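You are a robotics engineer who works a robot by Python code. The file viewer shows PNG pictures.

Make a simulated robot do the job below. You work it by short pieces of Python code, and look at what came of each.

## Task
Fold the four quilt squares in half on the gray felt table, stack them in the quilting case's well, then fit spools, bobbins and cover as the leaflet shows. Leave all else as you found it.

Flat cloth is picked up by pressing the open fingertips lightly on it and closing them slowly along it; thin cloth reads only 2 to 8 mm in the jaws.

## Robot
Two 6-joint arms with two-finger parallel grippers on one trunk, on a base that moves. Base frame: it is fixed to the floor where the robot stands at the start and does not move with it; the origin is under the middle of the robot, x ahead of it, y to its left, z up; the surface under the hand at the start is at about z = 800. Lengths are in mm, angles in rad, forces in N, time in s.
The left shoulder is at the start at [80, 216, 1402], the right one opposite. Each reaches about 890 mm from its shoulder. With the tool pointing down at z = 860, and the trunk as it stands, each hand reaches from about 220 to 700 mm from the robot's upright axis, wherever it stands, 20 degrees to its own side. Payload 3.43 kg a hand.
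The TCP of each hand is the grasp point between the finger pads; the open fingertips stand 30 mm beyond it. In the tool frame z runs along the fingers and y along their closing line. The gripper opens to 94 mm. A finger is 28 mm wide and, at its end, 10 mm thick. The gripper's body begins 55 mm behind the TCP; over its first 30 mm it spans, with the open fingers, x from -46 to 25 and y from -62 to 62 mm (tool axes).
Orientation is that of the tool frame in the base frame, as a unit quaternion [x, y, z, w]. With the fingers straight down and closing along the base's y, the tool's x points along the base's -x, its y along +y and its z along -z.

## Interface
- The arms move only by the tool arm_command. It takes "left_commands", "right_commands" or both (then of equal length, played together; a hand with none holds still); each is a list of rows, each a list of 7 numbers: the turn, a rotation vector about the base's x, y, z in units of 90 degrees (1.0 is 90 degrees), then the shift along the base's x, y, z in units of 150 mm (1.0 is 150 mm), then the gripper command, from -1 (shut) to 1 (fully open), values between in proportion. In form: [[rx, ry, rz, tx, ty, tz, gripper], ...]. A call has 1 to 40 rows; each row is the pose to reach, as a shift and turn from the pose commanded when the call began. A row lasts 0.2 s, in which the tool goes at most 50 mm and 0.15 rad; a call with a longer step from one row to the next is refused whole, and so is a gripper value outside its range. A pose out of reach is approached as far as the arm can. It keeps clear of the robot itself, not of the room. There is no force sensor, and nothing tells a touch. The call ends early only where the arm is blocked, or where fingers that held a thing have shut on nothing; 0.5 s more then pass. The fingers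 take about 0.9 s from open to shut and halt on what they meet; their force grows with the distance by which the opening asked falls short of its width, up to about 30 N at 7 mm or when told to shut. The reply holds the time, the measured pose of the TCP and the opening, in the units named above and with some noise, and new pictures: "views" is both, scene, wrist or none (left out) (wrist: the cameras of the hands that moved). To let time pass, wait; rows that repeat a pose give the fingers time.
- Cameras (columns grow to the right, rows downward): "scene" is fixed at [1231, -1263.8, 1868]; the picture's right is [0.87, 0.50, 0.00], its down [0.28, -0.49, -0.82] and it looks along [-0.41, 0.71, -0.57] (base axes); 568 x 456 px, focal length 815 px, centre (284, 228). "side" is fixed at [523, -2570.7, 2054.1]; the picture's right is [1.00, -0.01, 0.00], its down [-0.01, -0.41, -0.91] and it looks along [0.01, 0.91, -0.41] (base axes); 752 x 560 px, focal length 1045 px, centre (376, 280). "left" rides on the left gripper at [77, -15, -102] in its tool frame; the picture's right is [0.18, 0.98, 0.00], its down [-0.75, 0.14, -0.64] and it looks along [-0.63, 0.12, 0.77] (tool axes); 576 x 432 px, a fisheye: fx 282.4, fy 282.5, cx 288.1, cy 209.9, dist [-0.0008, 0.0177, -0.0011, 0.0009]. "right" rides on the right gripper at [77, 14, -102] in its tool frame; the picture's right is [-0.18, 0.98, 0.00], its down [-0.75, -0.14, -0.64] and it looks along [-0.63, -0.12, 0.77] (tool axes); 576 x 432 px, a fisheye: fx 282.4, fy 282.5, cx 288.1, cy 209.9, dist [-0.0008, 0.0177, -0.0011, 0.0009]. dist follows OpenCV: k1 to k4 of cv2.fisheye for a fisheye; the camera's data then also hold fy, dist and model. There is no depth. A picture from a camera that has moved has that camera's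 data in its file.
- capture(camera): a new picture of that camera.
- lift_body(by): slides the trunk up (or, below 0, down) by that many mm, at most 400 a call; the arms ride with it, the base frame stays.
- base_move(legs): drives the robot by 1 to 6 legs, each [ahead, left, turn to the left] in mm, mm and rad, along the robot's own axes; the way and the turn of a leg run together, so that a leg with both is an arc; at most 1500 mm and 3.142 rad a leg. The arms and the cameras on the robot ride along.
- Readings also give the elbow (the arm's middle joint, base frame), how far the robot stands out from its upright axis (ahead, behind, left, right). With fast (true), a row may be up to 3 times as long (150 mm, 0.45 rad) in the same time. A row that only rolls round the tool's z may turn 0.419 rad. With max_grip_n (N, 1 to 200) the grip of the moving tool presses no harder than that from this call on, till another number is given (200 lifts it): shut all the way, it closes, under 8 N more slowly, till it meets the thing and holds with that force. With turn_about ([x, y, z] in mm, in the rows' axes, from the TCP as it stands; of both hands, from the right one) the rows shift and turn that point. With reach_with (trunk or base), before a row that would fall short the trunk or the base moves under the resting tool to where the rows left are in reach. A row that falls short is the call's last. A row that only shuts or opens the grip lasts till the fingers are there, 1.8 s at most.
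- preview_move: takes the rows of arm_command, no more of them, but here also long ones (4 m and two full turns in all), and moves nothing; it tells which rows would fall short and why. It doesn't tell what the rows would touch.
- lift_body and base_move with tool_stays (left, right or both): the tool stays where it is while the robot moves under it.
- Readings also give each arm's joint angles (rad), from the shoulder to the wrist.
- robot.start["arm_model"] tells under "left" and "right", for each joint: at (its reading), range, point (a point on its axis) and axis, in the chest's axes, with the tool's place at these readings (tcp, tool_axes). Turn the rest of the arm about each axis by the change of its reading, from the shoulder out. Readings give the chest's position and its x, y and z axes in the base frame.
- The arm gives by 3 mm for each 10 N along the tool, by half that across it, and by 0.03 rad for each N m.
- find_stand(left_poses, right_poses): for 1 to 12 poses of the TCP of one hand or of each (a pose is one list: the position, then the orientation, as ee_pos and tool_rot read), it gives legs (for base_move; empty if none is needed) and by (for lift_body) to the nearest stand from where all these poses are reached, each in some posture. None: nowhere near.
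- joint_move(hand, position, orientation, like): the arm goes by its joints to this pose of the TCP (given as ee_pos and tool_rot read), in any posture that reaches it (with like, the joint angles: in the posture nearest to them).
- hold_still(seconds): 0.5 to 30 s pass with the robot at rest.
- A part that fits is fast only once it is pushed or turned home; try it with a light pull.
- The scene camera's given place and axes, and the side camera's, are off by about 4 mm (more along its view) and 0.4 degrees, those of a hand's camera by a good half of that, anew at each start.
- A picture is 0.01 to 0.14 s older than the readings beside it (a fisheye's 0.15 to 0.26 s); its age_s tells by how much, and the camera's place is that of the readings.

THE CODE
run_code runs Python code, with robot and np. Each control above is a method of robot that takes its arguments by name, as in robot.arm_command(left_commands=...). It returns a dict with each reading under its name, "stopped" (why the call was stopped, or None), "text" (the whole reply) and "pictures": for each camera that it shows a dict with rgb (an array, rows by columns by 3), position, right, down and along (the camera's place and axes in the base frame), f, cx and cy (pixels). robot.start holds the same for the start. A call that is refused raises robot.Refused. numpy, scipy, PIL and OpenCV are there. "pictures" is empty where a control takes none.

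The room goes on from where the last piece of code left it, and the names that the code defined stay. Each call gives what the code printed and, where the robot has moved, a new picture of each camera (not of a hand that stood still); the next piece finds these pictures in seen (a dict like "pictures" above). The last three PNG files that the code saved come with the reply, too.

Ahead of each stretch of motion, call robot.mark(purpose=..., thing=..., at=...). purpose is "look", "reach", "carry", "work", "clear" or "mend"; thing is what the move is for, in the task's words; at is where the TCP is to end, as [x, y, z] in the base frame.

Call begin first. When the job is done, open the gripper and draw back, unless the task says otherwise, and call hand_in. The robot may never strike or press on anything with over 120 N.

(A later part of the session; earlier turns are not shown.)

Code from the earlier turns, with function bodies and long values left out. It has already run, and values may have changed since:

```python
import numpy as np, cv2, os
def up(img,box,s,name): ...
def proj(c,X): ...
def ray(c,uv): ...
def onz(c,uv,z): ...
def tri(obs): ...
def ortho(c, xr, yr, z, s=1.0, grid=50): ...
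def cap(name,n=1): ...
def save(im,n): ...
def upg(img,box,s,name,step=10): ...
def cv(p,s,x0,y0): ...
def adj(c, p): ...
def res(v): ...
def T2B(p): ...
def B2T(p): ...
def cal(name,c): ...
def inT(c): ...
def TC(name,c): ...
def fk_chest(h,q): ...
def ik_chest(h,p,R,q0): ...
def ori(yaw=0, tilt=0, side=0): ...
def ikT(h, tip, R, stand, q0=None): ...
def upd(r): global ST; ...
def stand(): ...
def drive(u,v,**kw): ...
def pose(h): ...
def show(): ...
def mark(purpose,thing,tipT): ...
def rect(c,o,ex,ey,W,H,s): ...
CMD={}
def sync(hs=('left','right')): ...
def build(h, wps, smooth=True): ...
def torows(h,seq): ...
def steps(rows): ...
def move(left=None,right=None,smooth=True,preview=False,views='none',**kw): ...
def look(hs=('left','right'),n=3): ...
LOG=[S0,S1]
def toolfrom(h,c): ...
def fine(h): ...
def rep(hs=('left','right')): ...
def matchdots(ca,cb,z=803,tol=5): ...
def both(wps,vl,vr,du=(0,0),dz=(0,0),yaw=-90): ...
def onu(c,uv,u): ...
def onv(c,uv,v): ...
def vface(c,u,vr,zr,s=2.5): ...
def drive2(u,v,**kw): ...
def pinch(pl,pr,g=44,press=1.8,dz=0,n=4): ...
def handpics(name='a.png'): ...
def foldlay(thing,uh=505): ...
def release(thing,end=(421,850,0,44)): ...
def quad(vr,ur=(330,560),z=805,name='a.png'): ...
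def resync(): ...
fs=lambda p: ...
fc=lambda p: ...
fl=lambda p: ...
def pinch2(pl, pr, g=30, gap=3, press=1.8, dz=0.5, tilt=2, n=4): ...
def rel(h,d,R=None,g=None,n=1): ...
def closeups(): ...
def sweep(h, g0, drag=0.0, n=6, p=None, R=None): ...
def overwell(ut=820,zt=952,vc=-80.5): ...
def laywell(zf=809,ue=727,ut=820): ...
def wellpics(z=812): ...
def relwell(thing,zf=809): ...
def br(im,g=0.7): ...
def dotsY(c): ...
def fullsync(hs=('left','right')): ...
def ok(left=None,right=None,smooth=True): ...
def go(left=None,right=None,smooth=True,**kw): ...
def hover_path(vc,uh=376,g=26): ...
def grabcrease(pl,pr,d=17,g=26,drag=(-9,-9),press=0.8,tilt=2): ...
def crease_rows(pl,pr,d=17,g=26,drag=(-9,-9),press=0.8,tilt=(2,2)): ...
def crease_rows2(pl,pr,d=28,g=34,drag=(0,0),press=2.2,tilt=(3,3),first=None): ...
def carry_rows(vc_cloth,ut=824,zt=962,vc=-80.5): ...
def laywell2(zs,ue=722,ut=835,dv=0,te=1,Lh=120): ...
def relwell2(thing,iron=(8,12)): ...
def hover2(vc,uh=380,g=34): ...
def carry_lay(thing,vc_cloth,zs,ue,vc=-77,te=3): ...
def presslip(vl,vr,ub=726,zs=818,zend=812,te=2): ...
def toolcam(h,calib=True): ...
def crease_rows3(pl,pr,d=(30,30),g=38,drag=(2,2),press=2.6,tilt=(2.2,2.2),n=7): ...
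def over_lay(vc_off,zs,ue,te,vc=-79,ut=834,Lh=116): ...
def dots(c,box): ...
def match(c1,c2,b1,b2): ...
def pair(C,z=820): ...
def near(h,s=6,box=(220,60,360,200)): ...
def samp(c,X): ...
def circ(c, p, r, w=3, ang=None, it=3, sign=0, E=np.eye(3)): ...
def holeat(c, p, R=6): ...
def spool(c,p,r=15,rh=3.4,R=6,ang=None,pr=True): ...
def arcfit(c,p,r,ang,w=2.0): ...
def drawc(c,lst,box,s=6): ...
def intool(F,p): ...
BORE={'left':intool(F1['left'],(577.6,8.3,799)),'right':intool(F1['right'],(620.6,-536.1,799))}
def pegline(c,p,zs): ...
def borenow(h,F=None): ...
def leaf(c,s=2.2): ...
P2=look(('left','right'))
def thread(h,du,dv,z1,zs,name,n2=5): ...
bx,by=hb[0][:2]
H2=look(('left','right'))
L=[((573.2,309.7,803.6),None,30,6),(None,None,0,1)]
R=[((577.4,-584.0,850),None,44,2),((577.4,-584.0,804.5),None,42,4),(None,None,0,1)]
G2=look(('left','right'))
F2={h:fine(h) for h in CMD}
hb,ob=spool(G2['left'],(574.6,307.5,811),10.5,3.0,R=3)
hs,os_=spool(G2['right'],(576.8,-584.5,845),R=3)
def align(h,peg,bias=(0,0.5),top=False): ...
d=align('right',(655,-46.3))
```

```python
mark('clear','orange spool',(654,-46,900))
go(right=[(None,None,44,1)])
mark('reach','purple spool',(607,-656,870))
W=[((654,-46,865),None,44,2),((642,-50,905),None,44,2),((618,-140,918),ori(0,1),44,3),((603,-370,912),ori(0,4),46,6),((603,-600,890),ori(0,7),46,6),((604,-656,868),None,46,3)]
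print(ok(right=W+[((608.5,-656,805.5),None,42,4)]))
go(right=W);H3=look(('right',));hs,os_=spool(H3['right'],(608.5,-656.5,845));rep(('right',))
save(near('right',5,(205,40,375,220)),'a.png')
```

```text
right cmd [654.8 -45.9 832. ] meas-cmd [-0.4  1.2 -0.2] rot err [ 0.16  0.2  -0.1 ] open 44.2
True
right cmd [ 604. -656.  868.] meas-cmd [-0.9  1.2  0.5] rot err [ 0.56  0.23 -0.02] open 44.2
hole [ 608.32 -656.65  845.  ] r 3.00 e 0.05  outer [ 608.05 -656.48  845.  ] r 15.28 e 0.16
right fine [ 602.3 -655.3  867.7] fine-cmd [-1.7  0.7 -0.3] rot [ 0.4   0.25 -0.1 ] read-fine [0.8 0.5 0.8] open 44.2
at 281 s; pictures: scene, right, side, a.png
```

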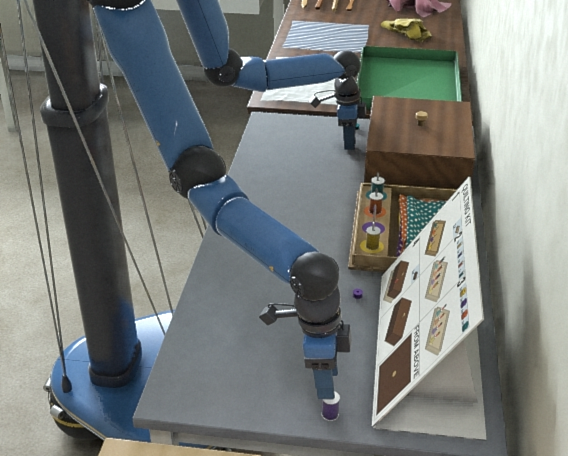

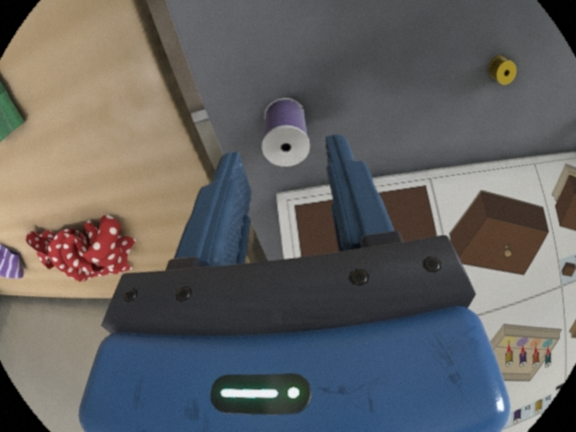

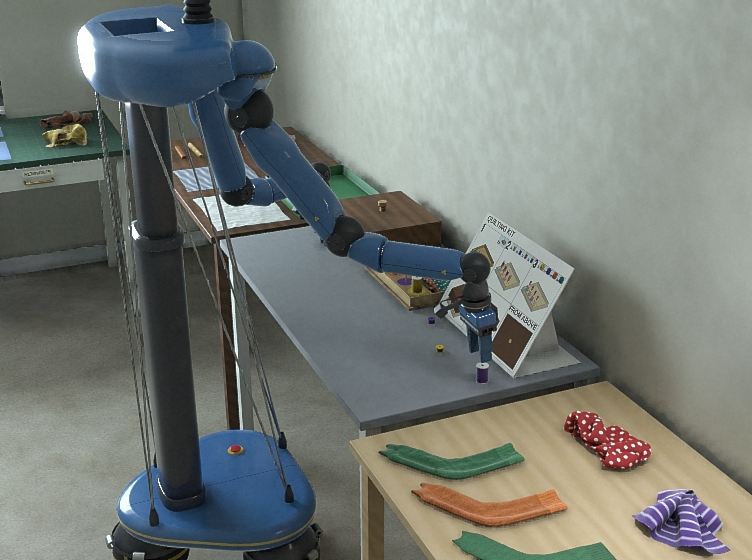

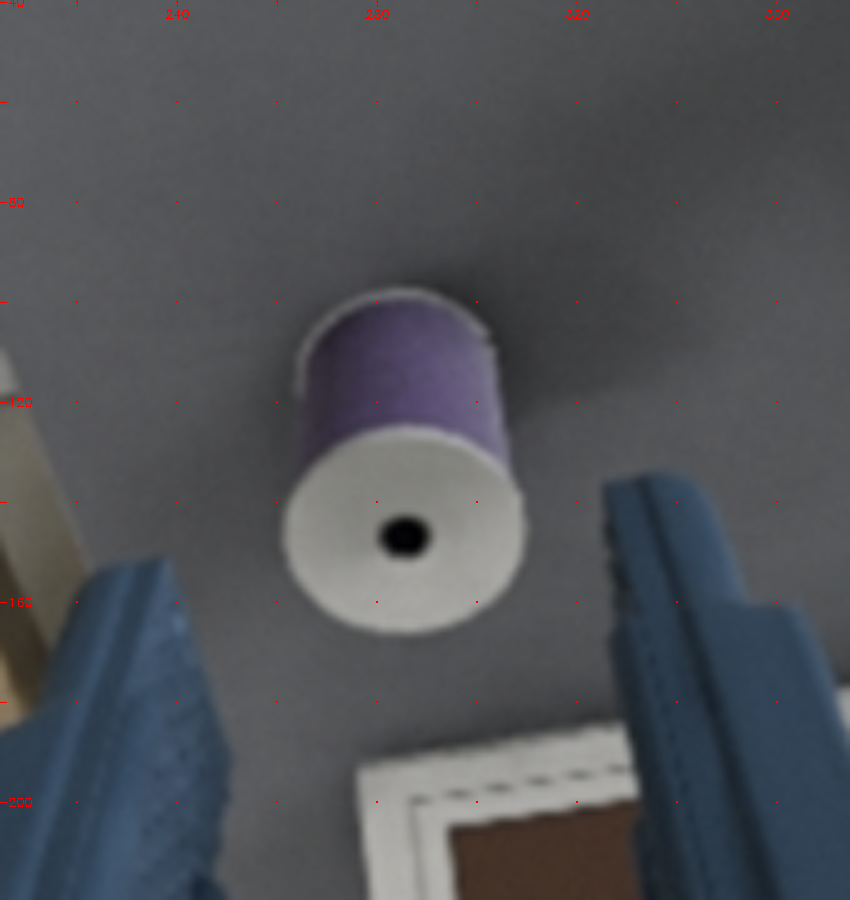

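```python
go(right=[((607,-656.2,848),None,44,2),((611,-656.2,805.5),None,42,4),(None,None,0,1)],max_grip_n=12);rep(('right',))
G3=look(('right',));F3=fine('right')
hs,os_=spool(G3['right'],(608.5,-656.3,845),R=3);print(arcfit(G3['right'],(608.5,-656.3,799.5),15.3,np.arange(125,236,3)))
BORE['right']=intool(F3,np.r_[hs[0][:2],799]);print(BORE);save(near('right',5,(205,90,375,260)),'a.png')
```

```text
right cmd [ 611.  -656.2  805.5] meas-cmd [-0.   1.1  0. ] rot err [0.08 0.21 0.06] open 29.0
right fine [ 610.3 -655.7  804.8] fine-cmd [-0.7  0.5 -0.7] rot [-0.    0.31 -0.03] read-fine [0.7 0.6 0.7] open 29.0
hole [ 607.88 -656.2   845.  ] r 3.15 e 0.05  outer [ 607.18 -656.31  845.  ] r 15.53 e 0.24
(array([ 609.87, -656.52,  799.5 ]), np.float64(0.09917977740160389))
{'left': array([-1.27, -2.11,  4.75]), 'right': array([ 3.05, -0.55,  5.46])}
at 284 s; pictures: scene, right, side, a.png
```

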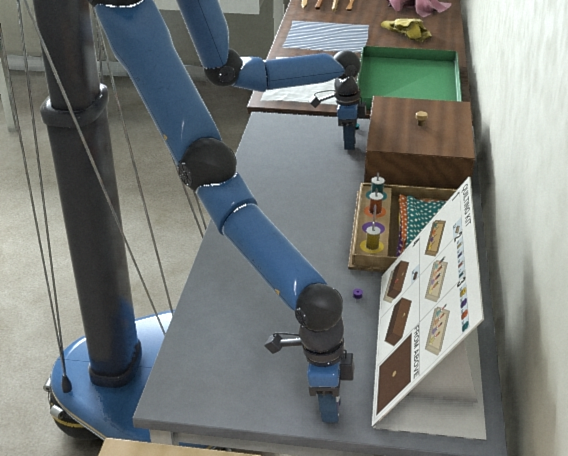

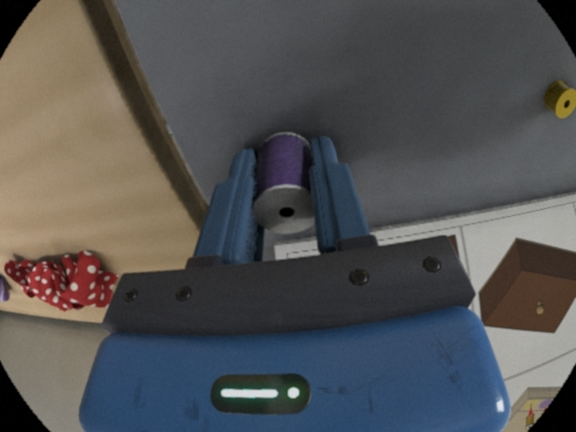

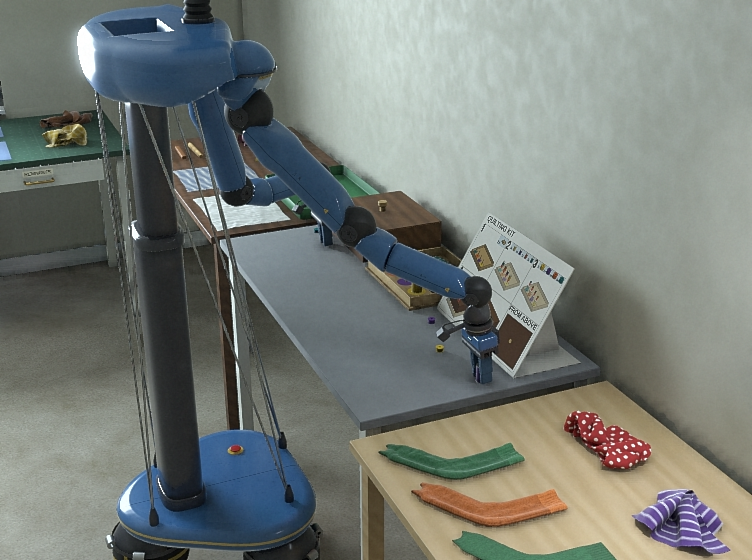

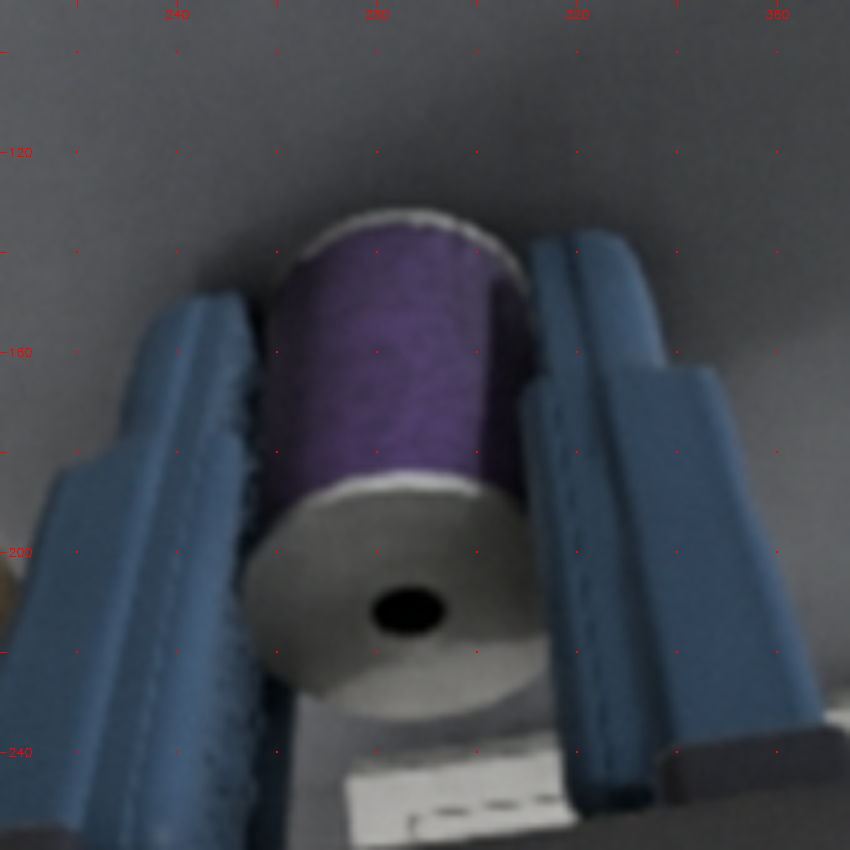

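```python
BORE['right']=intool(F3,np.r_[hs[0][0]+0.4,hs[0][1],799])
mark('carry','purple spool',(657.6,-116,913))
go(right=[((611,-654,850),None,0,3),((612,-610,900),None,0,3),((630,-370,922),None,0,6),((652,-170,921),None,0,5),((657.6,-116,913),None,0,3)])
d=align('right',(655,-116.3));print(d)
save(near('right',5,(205,40,375,260)),'a.png')
if max(abs(d[0]),abs(d[1]))<3:
    thread('right',d[0],d[1],893,832.7,'purple spool')
    c=look(('right',))['right'];save(near('right',5,(205,80,375,260)),'b.png')
```

```text
right cmd [ 657.6 -116.   913. ] meas-cmd [0.1 1.6 0.6] rot err [ 0.33  0.28 -0.04] open 29.0
disc [ 656.08 -114.72  831.  ] [25.88  0.05] [(850, np.float64(-114.67), np.float64(5.5)), (860, np.float64(-114.77), np.float64(5.4)), (868, np.float64(-114.72), np.float64(5.6))] bore [ 655.04 -115.39  906.99]
(np.float64(1.0433087749103152), np.float64(1.1662570057888502))
right cmd [ 658.6 -114.8  893. ] meas-cmd [-0.5  0.9  0.3] rot err [ 0.33  0.28 -0.04] open 29.0
defl [-0.6 -0.8 -0.4]
right cmd [ 658.6 -114.8  832.7] meas-cmd [0.1 0.9 2.9] rot err [ 0.2   0.19 -0.04] open 28.5
right fine [ 658.  -114.4  834.8] fine-cmd [-0.7  0.4  2.1] rot [ 0.12  0.22 -0.1 ] read-fine [0.8 0.5 0.8] open 28.5
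at 292 s; pictures: scene, right, side, a.png, b.png
```

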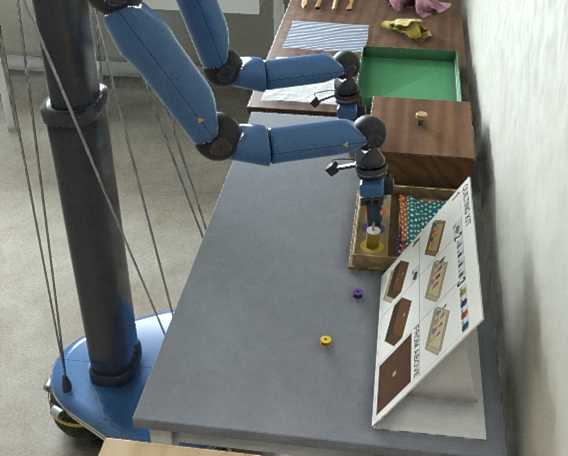

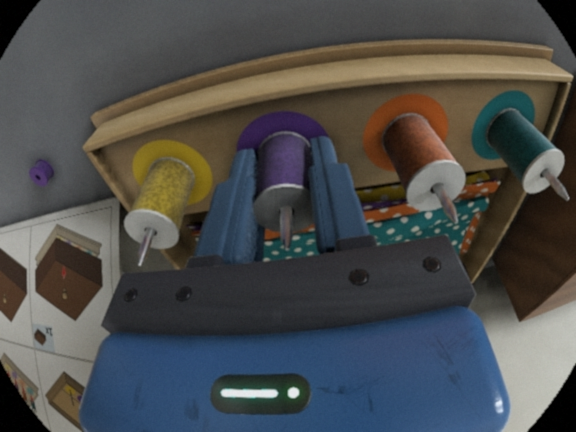

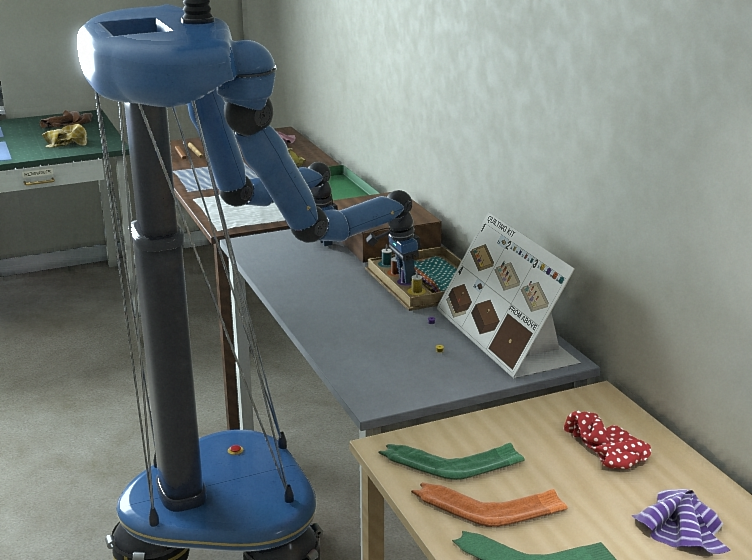

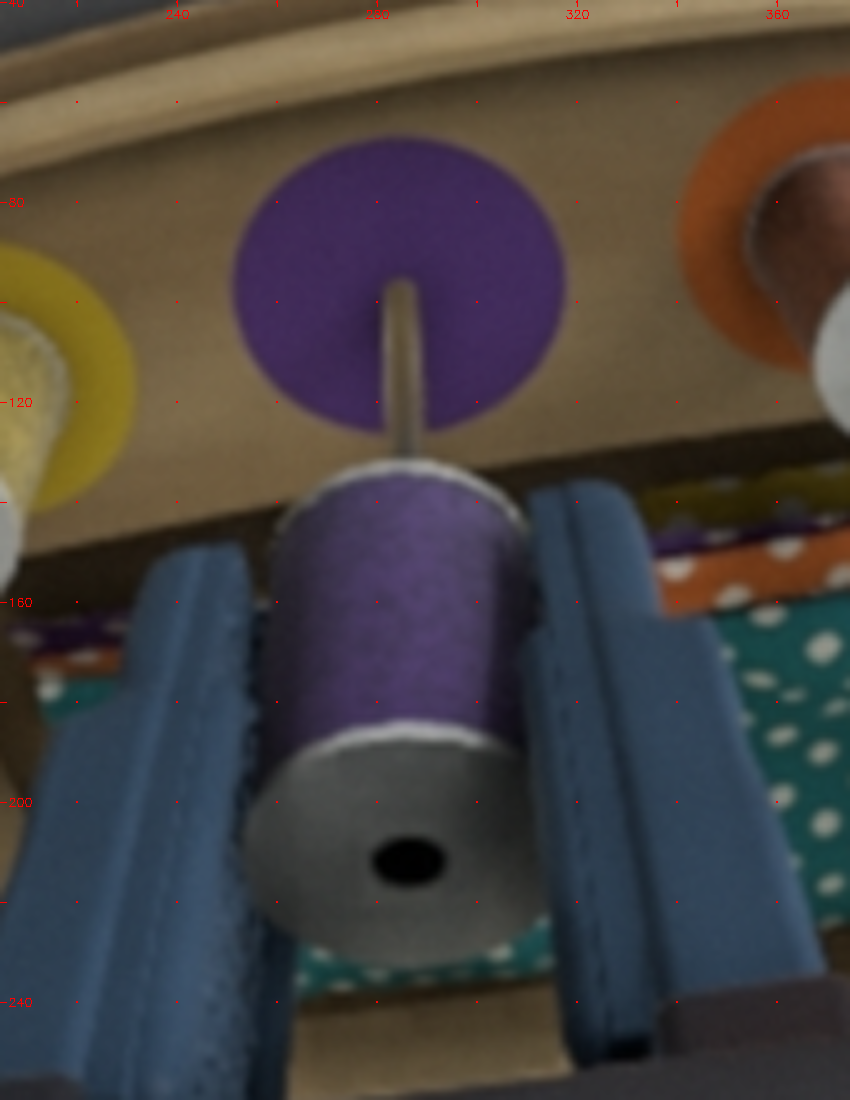

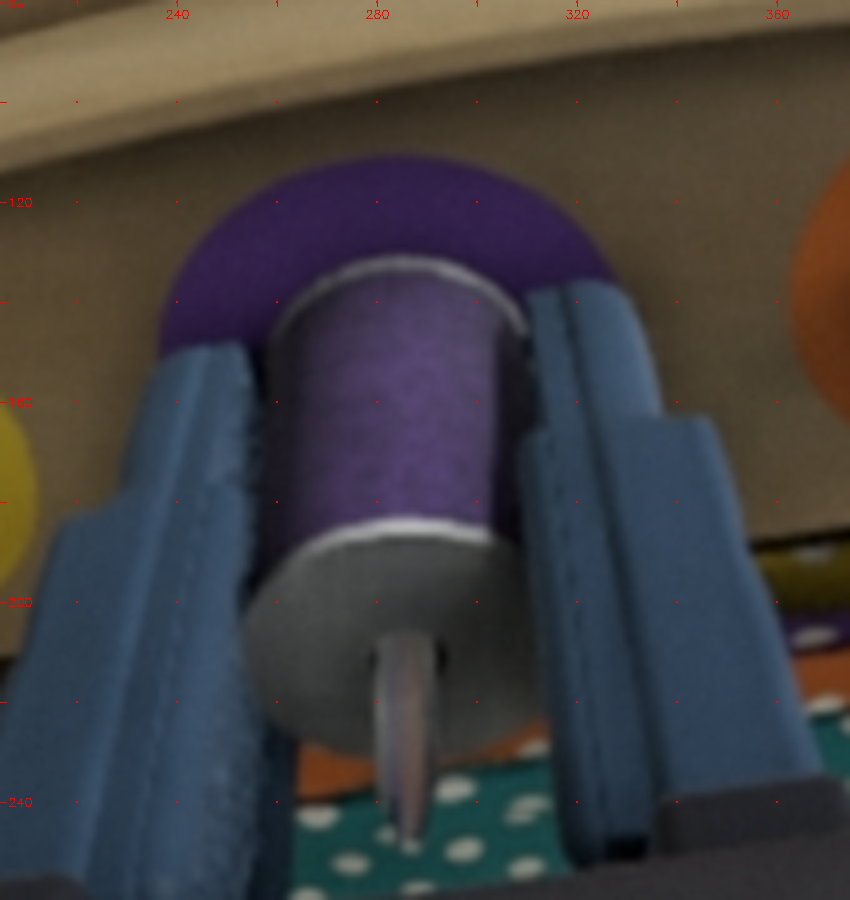

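```python
mark('clear','purple spool',(657,-115,900))
go(right=[(None,None,44,1)])
mark('carry','orange bobbin',(654,-45,908))
R=[((657,-115,866),None,44,2),((645,-122,906),ori(0,6),44,2),((630,-215,912),ori(0,3),40,3),((632,-305,880),ori(0,0),36,3),((634.2,-325.8,842),None,34,3),(None,None,34,4)]
L=[((572,306,845),None,0,3),((572,250,892),None,0,3),((600,110,916),None,0,4),((644,-10,917),None,0,4),((654,-45.1,908),None,0,3)]
go(L,R);rep()
P4=look(('left','right'))
save(np.hstack([near('left',6,(215,70,355,220)),near('right',6,(215,70,355,220))]),'a.png')
c=P4['left'];F=fine('left');b=borenow('left',F);print('bore',b.round(2))
h_,o_=spool(c,b+[0,0,12],10.5,3.0,R=3)
o=circ(c,(655.5,-47.2,831),26,3,ang=np.r_[90:271:4]);print(o[0].round(2),o[1:3])
o=circ(c,(655.5,-47.2,875),15.15,2,ang=np.r_[80:281:4]);print(o[0].round(2),o[1:3])
hb,ob=spool(P4['right'],(634,-326.5,811),10.5,2.8)
```

```text
right cmd [ 658.6 -114.8  832.7] meas-cmd [0.  0.9 0.1] rot err [ 0.2   0.19 -0.04] open 44.5
left cmd [654.  -45.1 908. ] meas-cmd [-1.   0.6 -0.9] rot err [ 0.41 -0.1  -0.06] open 19.8
right cmd [ 634.2 -325.8  842. ] meas-cmd [-0.1  1.1  0.3] rot err [ 0.22 -0.04 -0.1 ] open 34.5
left fine [653.7 -45.2 907.2] fine-cmd [-0.3 -0.1 -0.8] rot [ 0.28 -0.02  0.1 ] read-fine [-0.8  0.7 -0.1] open 19.8
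right fine [ 633.4 -325.3  841.4] fine-cmd [-0.8  0.5 -0.6] rot [ 0.16  0.07 -0.14] read-fine [0.8 0.6 0.9] open 34.5
bore [655.41 -47.34 902.6 ]
hole [655.39 -47.38 914.6 ] r 2.96 e 0.05  outer [655.3  -47.26 914.6 ] r 10.41 e 0.19
[654.35 -49.36 831.  ] (np.float64(26.085645355583097), np.float64(0.07746846957994576))
[653.35 -49.67 875.  ] (np.float64(14.906632315767101), np.float64(0.14407350021551552))
hole [ 635.5  -325.08  811.  ] r 2.67 e 0.05  outer [ 635.3  -325.03  811.  ] r 10.50 e 0.12
at 296 s; pictures: scene, right, left, side, a.png
```

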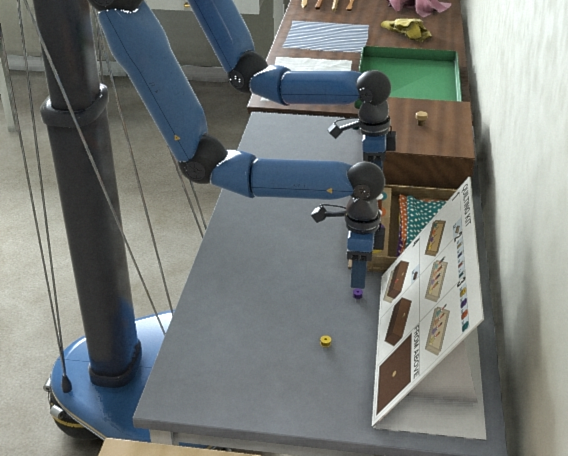

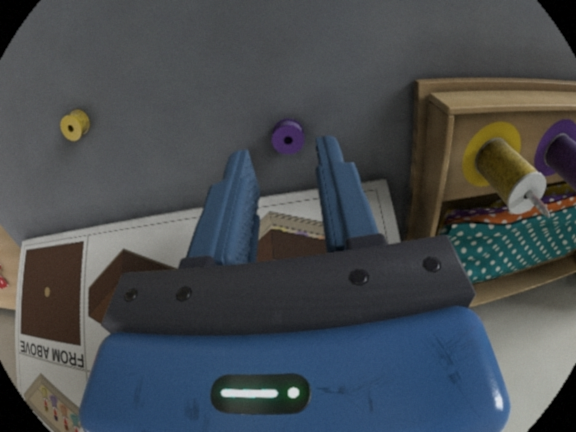

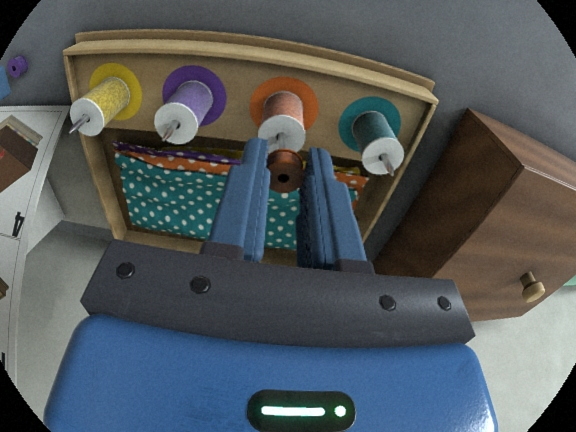

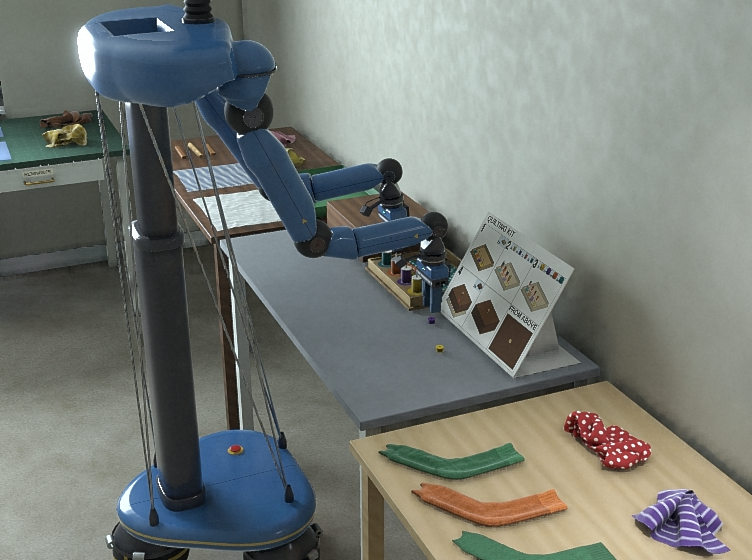

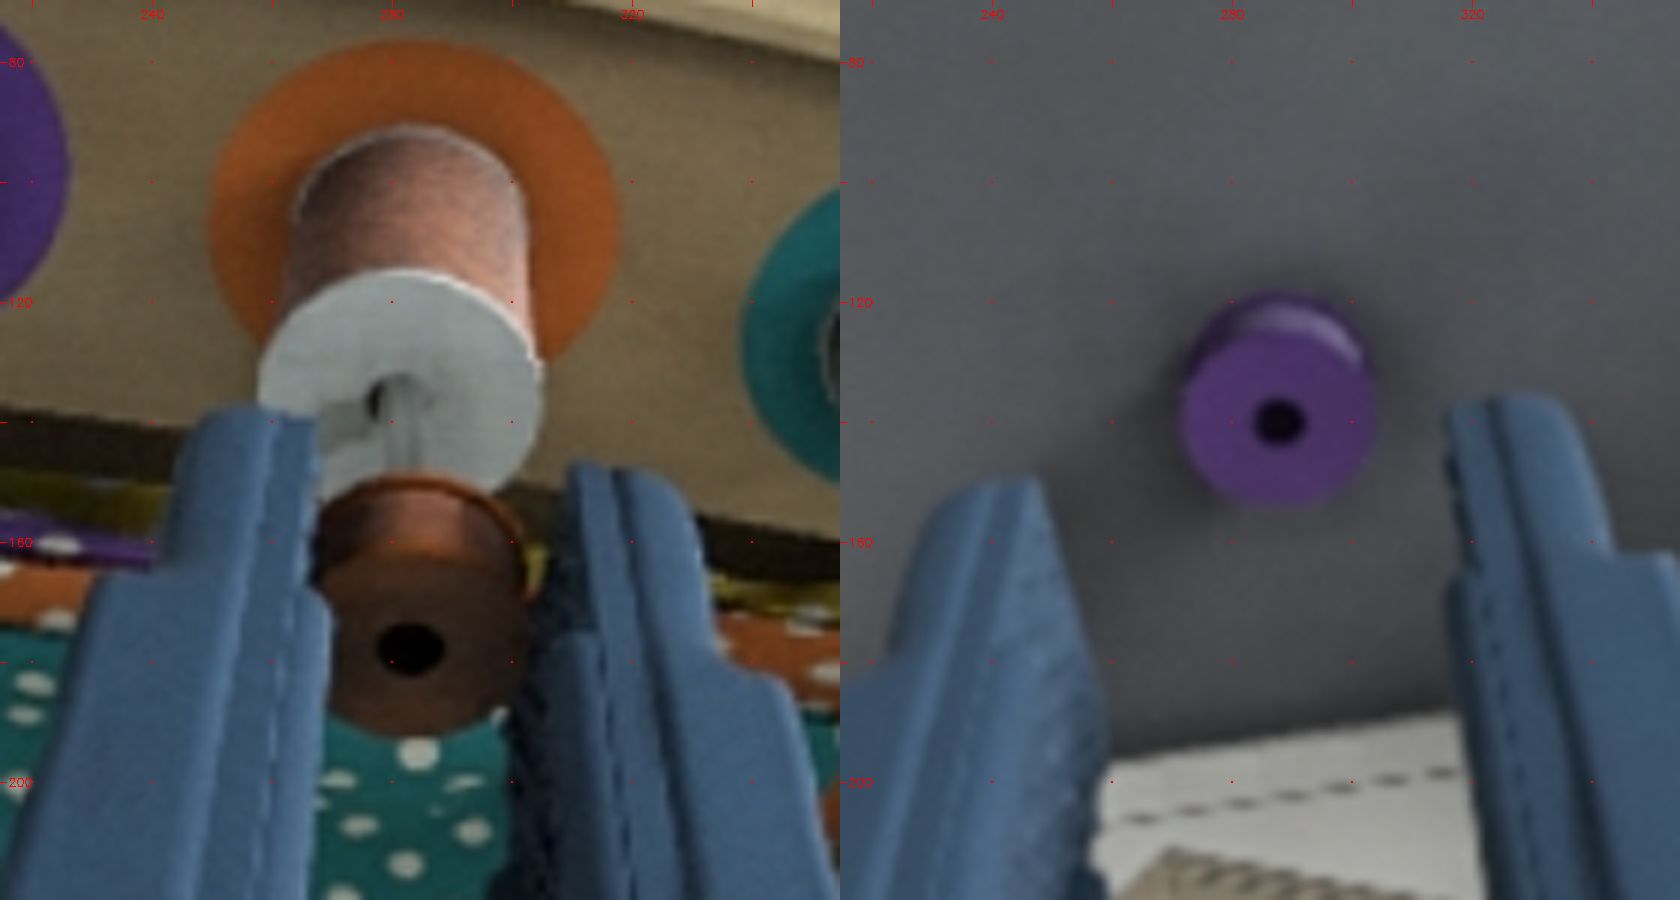

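```python
p=CMD['left'][0]+[-1.3,-1.7,0];e0=fine('left')[0]-CMD['left'][0]
mark('carry','orange bobbin',(p[0],p[1],879))
go([((p[0],p[1],904),None,0,2),((p[0],p[1],893),None,0,3)],[((635.8,-324.9,820),None,32,2),((635.8,-324.9,802),None,30,3)])
e=fine('left')[0]-CMD['left'][0];print((e-e0).round(1))
c=look(('left',))['left'];a=near('left',6,(215,70,355,220))
if e[2]-e0[2]<1.2:
    go([((p[0],p[1],878.5),None,0,4)],[((635.8,-324.9,802),None,22,3),(None,None,0,1)],max_grip_n=12);rep()
G4=look(('left','right'));F4=fine('right')
save(np.hstack([a,near('left',6,(215,70,355,220)),near('right',6,(215,70,355,220))]),'a.png')
hb,ob=spool(G4['right'],(635.5,-325,811),10.5,2.8,R=3);BORE['right']=intool(F4,np.r_[hb[0][:2],799]);print(BORE)
```

```text
left cmd [652.7 -46.8 893. ] meas-cmd [-1.   0.3  4. ] rot err [ 0.37 -0.32 -0.06] open 20.0
right cmd [ 635.8 -324.9  802. ] meas-cmd [-0.4  1.   0.3] rot err [ 0.2  -0.16 -0.1 ] open 31.5
[ 0.2 -0.1  4.8]
hole [ 635.92 -325.19  811.  ] r 2.78 e 0.03  outer [ 635.74 -325.31  811.  ] r 10.49 e 0.11
{'left': array([-1.27, -2.11,  4.75]), 'right': array([-1.37, -0.78,  2.37])}
at 298 s; pictures: scene, right, left, side
```

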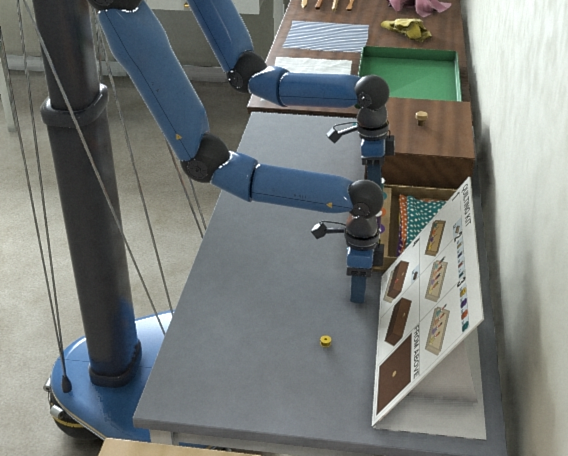

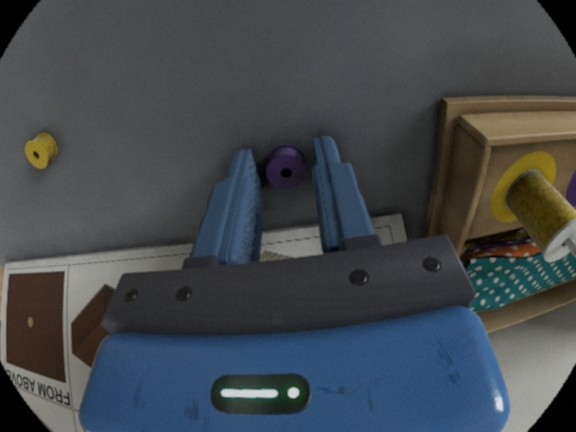

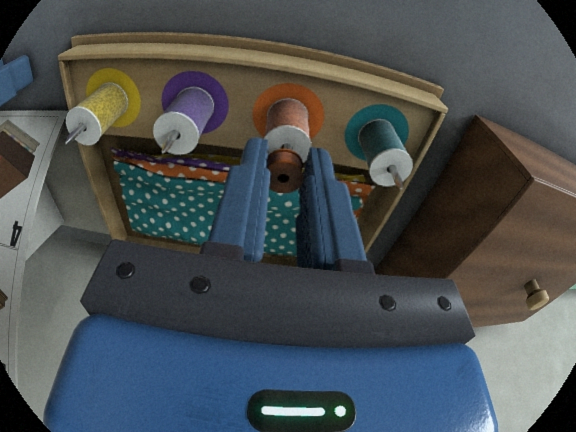

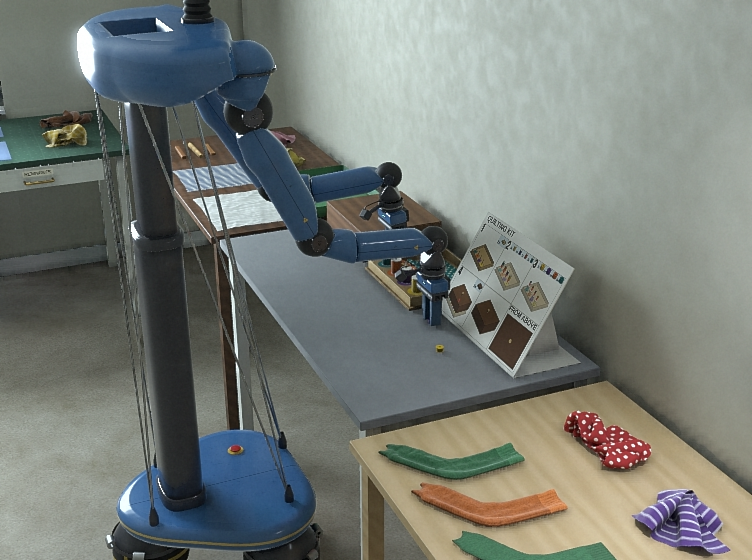

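```python
C=look(('left','right','scene'),n=5);c=C['left'];F=fine('left');b=borenow('left',F);print('bore',b.round(2))
h_,o_=spool(c,b+[0,0,12],10.5,3.0,R=3)
o=circ(c,(654.3,-49,831),26,3,ang=np.r_[90:271:4]);print(o[0].round(2),o[1:3])
o=circ(c,(654,-49,875),15.15,2,ang=np.r_[80:281:4]);print(o[0].round(2),o[1:3])
for v in(-119,21):
    o=circ(c,(654.3,v,831),26,3,ang=np.r_[100:261:4]);print(o[0].round(2),o[1:3])
    o=circ(c,(654,v,875),15.15,2);print(o[0].round(2),o[1:3])
save(np.hstack([upg(br(LOG[-1]['left']['rgb']) if 0 else LOG[-1]['left']['rgb'],(245,110,325,200),10,None,step=10),upg(LOG[-1]['left']['rgb'],(140,100,220,190),10,None,step=10)]),'a.png')
save(upg(LOG[-1]['left']['rgb'],(350,120,430,210),10,None,step=10),'b.png')
```

```text
bore [654.28 -49.15 892.44]
hole [654.32 -49.21 904.44] r 2.97 e 0.05  outer [654.07 -48.67 904.44] r 10.45 e 0.28
[654.37 -47.48 831.  ] (np.float64(26.159173235817516), np.float64(0.04999813726289179))
[653.49 -48.49 875.  ] (np.float64(14.30137382746387), np.float64(0.2438880435275621))
[ 654.59 -117.77  831.  ] (np.float64(26.13235041809148), np.float64(0.05447257720586407))
[ 654.7  -116.72  875.  ] (np.float64(15.357671464580678), np.float64(0.20084104590193247))
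[654.42  22.9  831.  ] (np.float64(26.261491923275113), np.float64(0.06026392346815714))
[654.7   22.17 875.  ] (np.float64(15.140872601312514), np.float64(0.11031163319134674))
at 298 s; pictures: a.png, b.png
```

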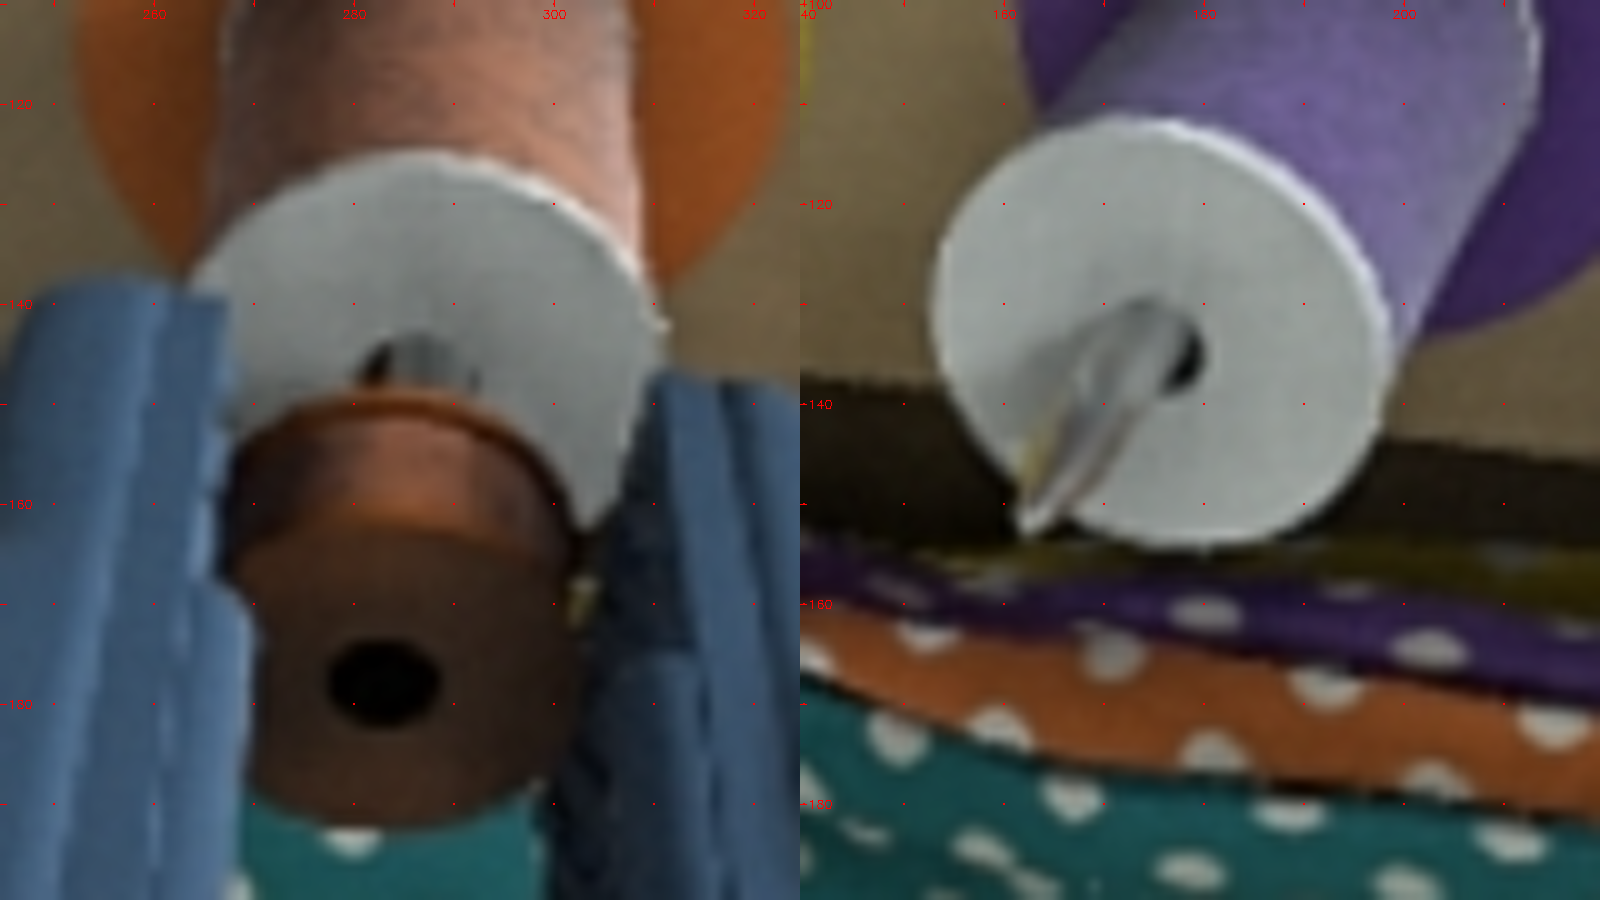

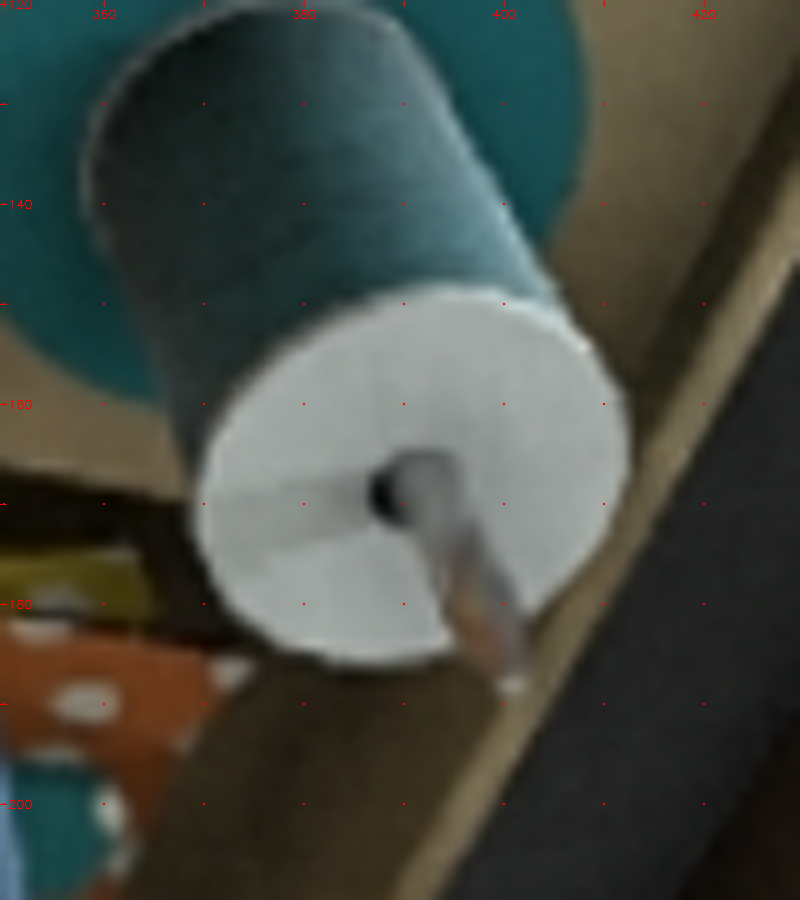

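```python
mark('mend','orange bobbin',(652.8,-45.1,879))
go([((652.7,-46.6,898.6),None,0,2),((652.8,-45.1,898.6),None,0,2),((652.8,-45.1,891),None,0,3)])
e=fine('left')[0]-CMD['left'][0];print((e-e0).round(1))
c=look(('left',))['left'];a=near('left',6,(215,90,355,220))
if e[2]-e0[2]<1.2:
    mark('carry','orange bobbin',(652.8,-45.1,879))
    go([((652.8,-45.1,878.5),None,0,4)],[((635.8,-324.6,802),None,24,3),(None,None,0,1)],max_grip_n=12);rep()
G4=look(('left','right'));F4=fine('right')
save(np.hstack([a,near('left',6,(215,90,355,220))]),'a.png');save(near('right',6,(215,90,355,220)),'b.png')
hb,ob=spool(G4['right'],(635.5,-325,811),10.5,2.8,R=3);BORE['right']=intool(F4,np.r_[hb[0][:2],799]);print(BORE)
```

```text
left cmd [652.8 -45.1 891. ] meas-cmd [0.1 0.5 0.3] rot err [ 0.37 -0.32 -0.06] open 19.8
[1.2 0.  1.1]
left cmd [652.8 -45.1 878.5] meas-cmd [ 0.6  0.6 -0.1] rot err [ 0.37 -0.32 -0.06] open 19.8
right cmd [ 635.8 -324.6  802. ] meas-cmd [0.5 0.7 0.3] rot err [ 0.25  0.07 -0.1 ] open 20.2
left fine [654.1 -45.1 878.7] fine-cmd [ 1.3 -0.   0.2] rot [ 0.31 -0.27  0.14] read-fine [-0.7  0.6 -0.3] open 19.8
right fine [ 635.5 -324.5  801.4] fine-cmd [-0.3  0.1 -0.6] rot [ 0.15  0.2  -0.16] read-fine [0.8 0.5 0.9] open 20.2
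hole [ 636.44 -325.15  811.  ] r 2.80 e 0.05  outer [ 636.21 -325.38  811.  ] r 10.73 e 0.23
{'left': array([-1.27, -2.11,  4.75]), 'right': array([-0.97, -0.7 ,  2.4 ])}
at 301 s; pictures: scene, right, left, side, a.png, b.png
```

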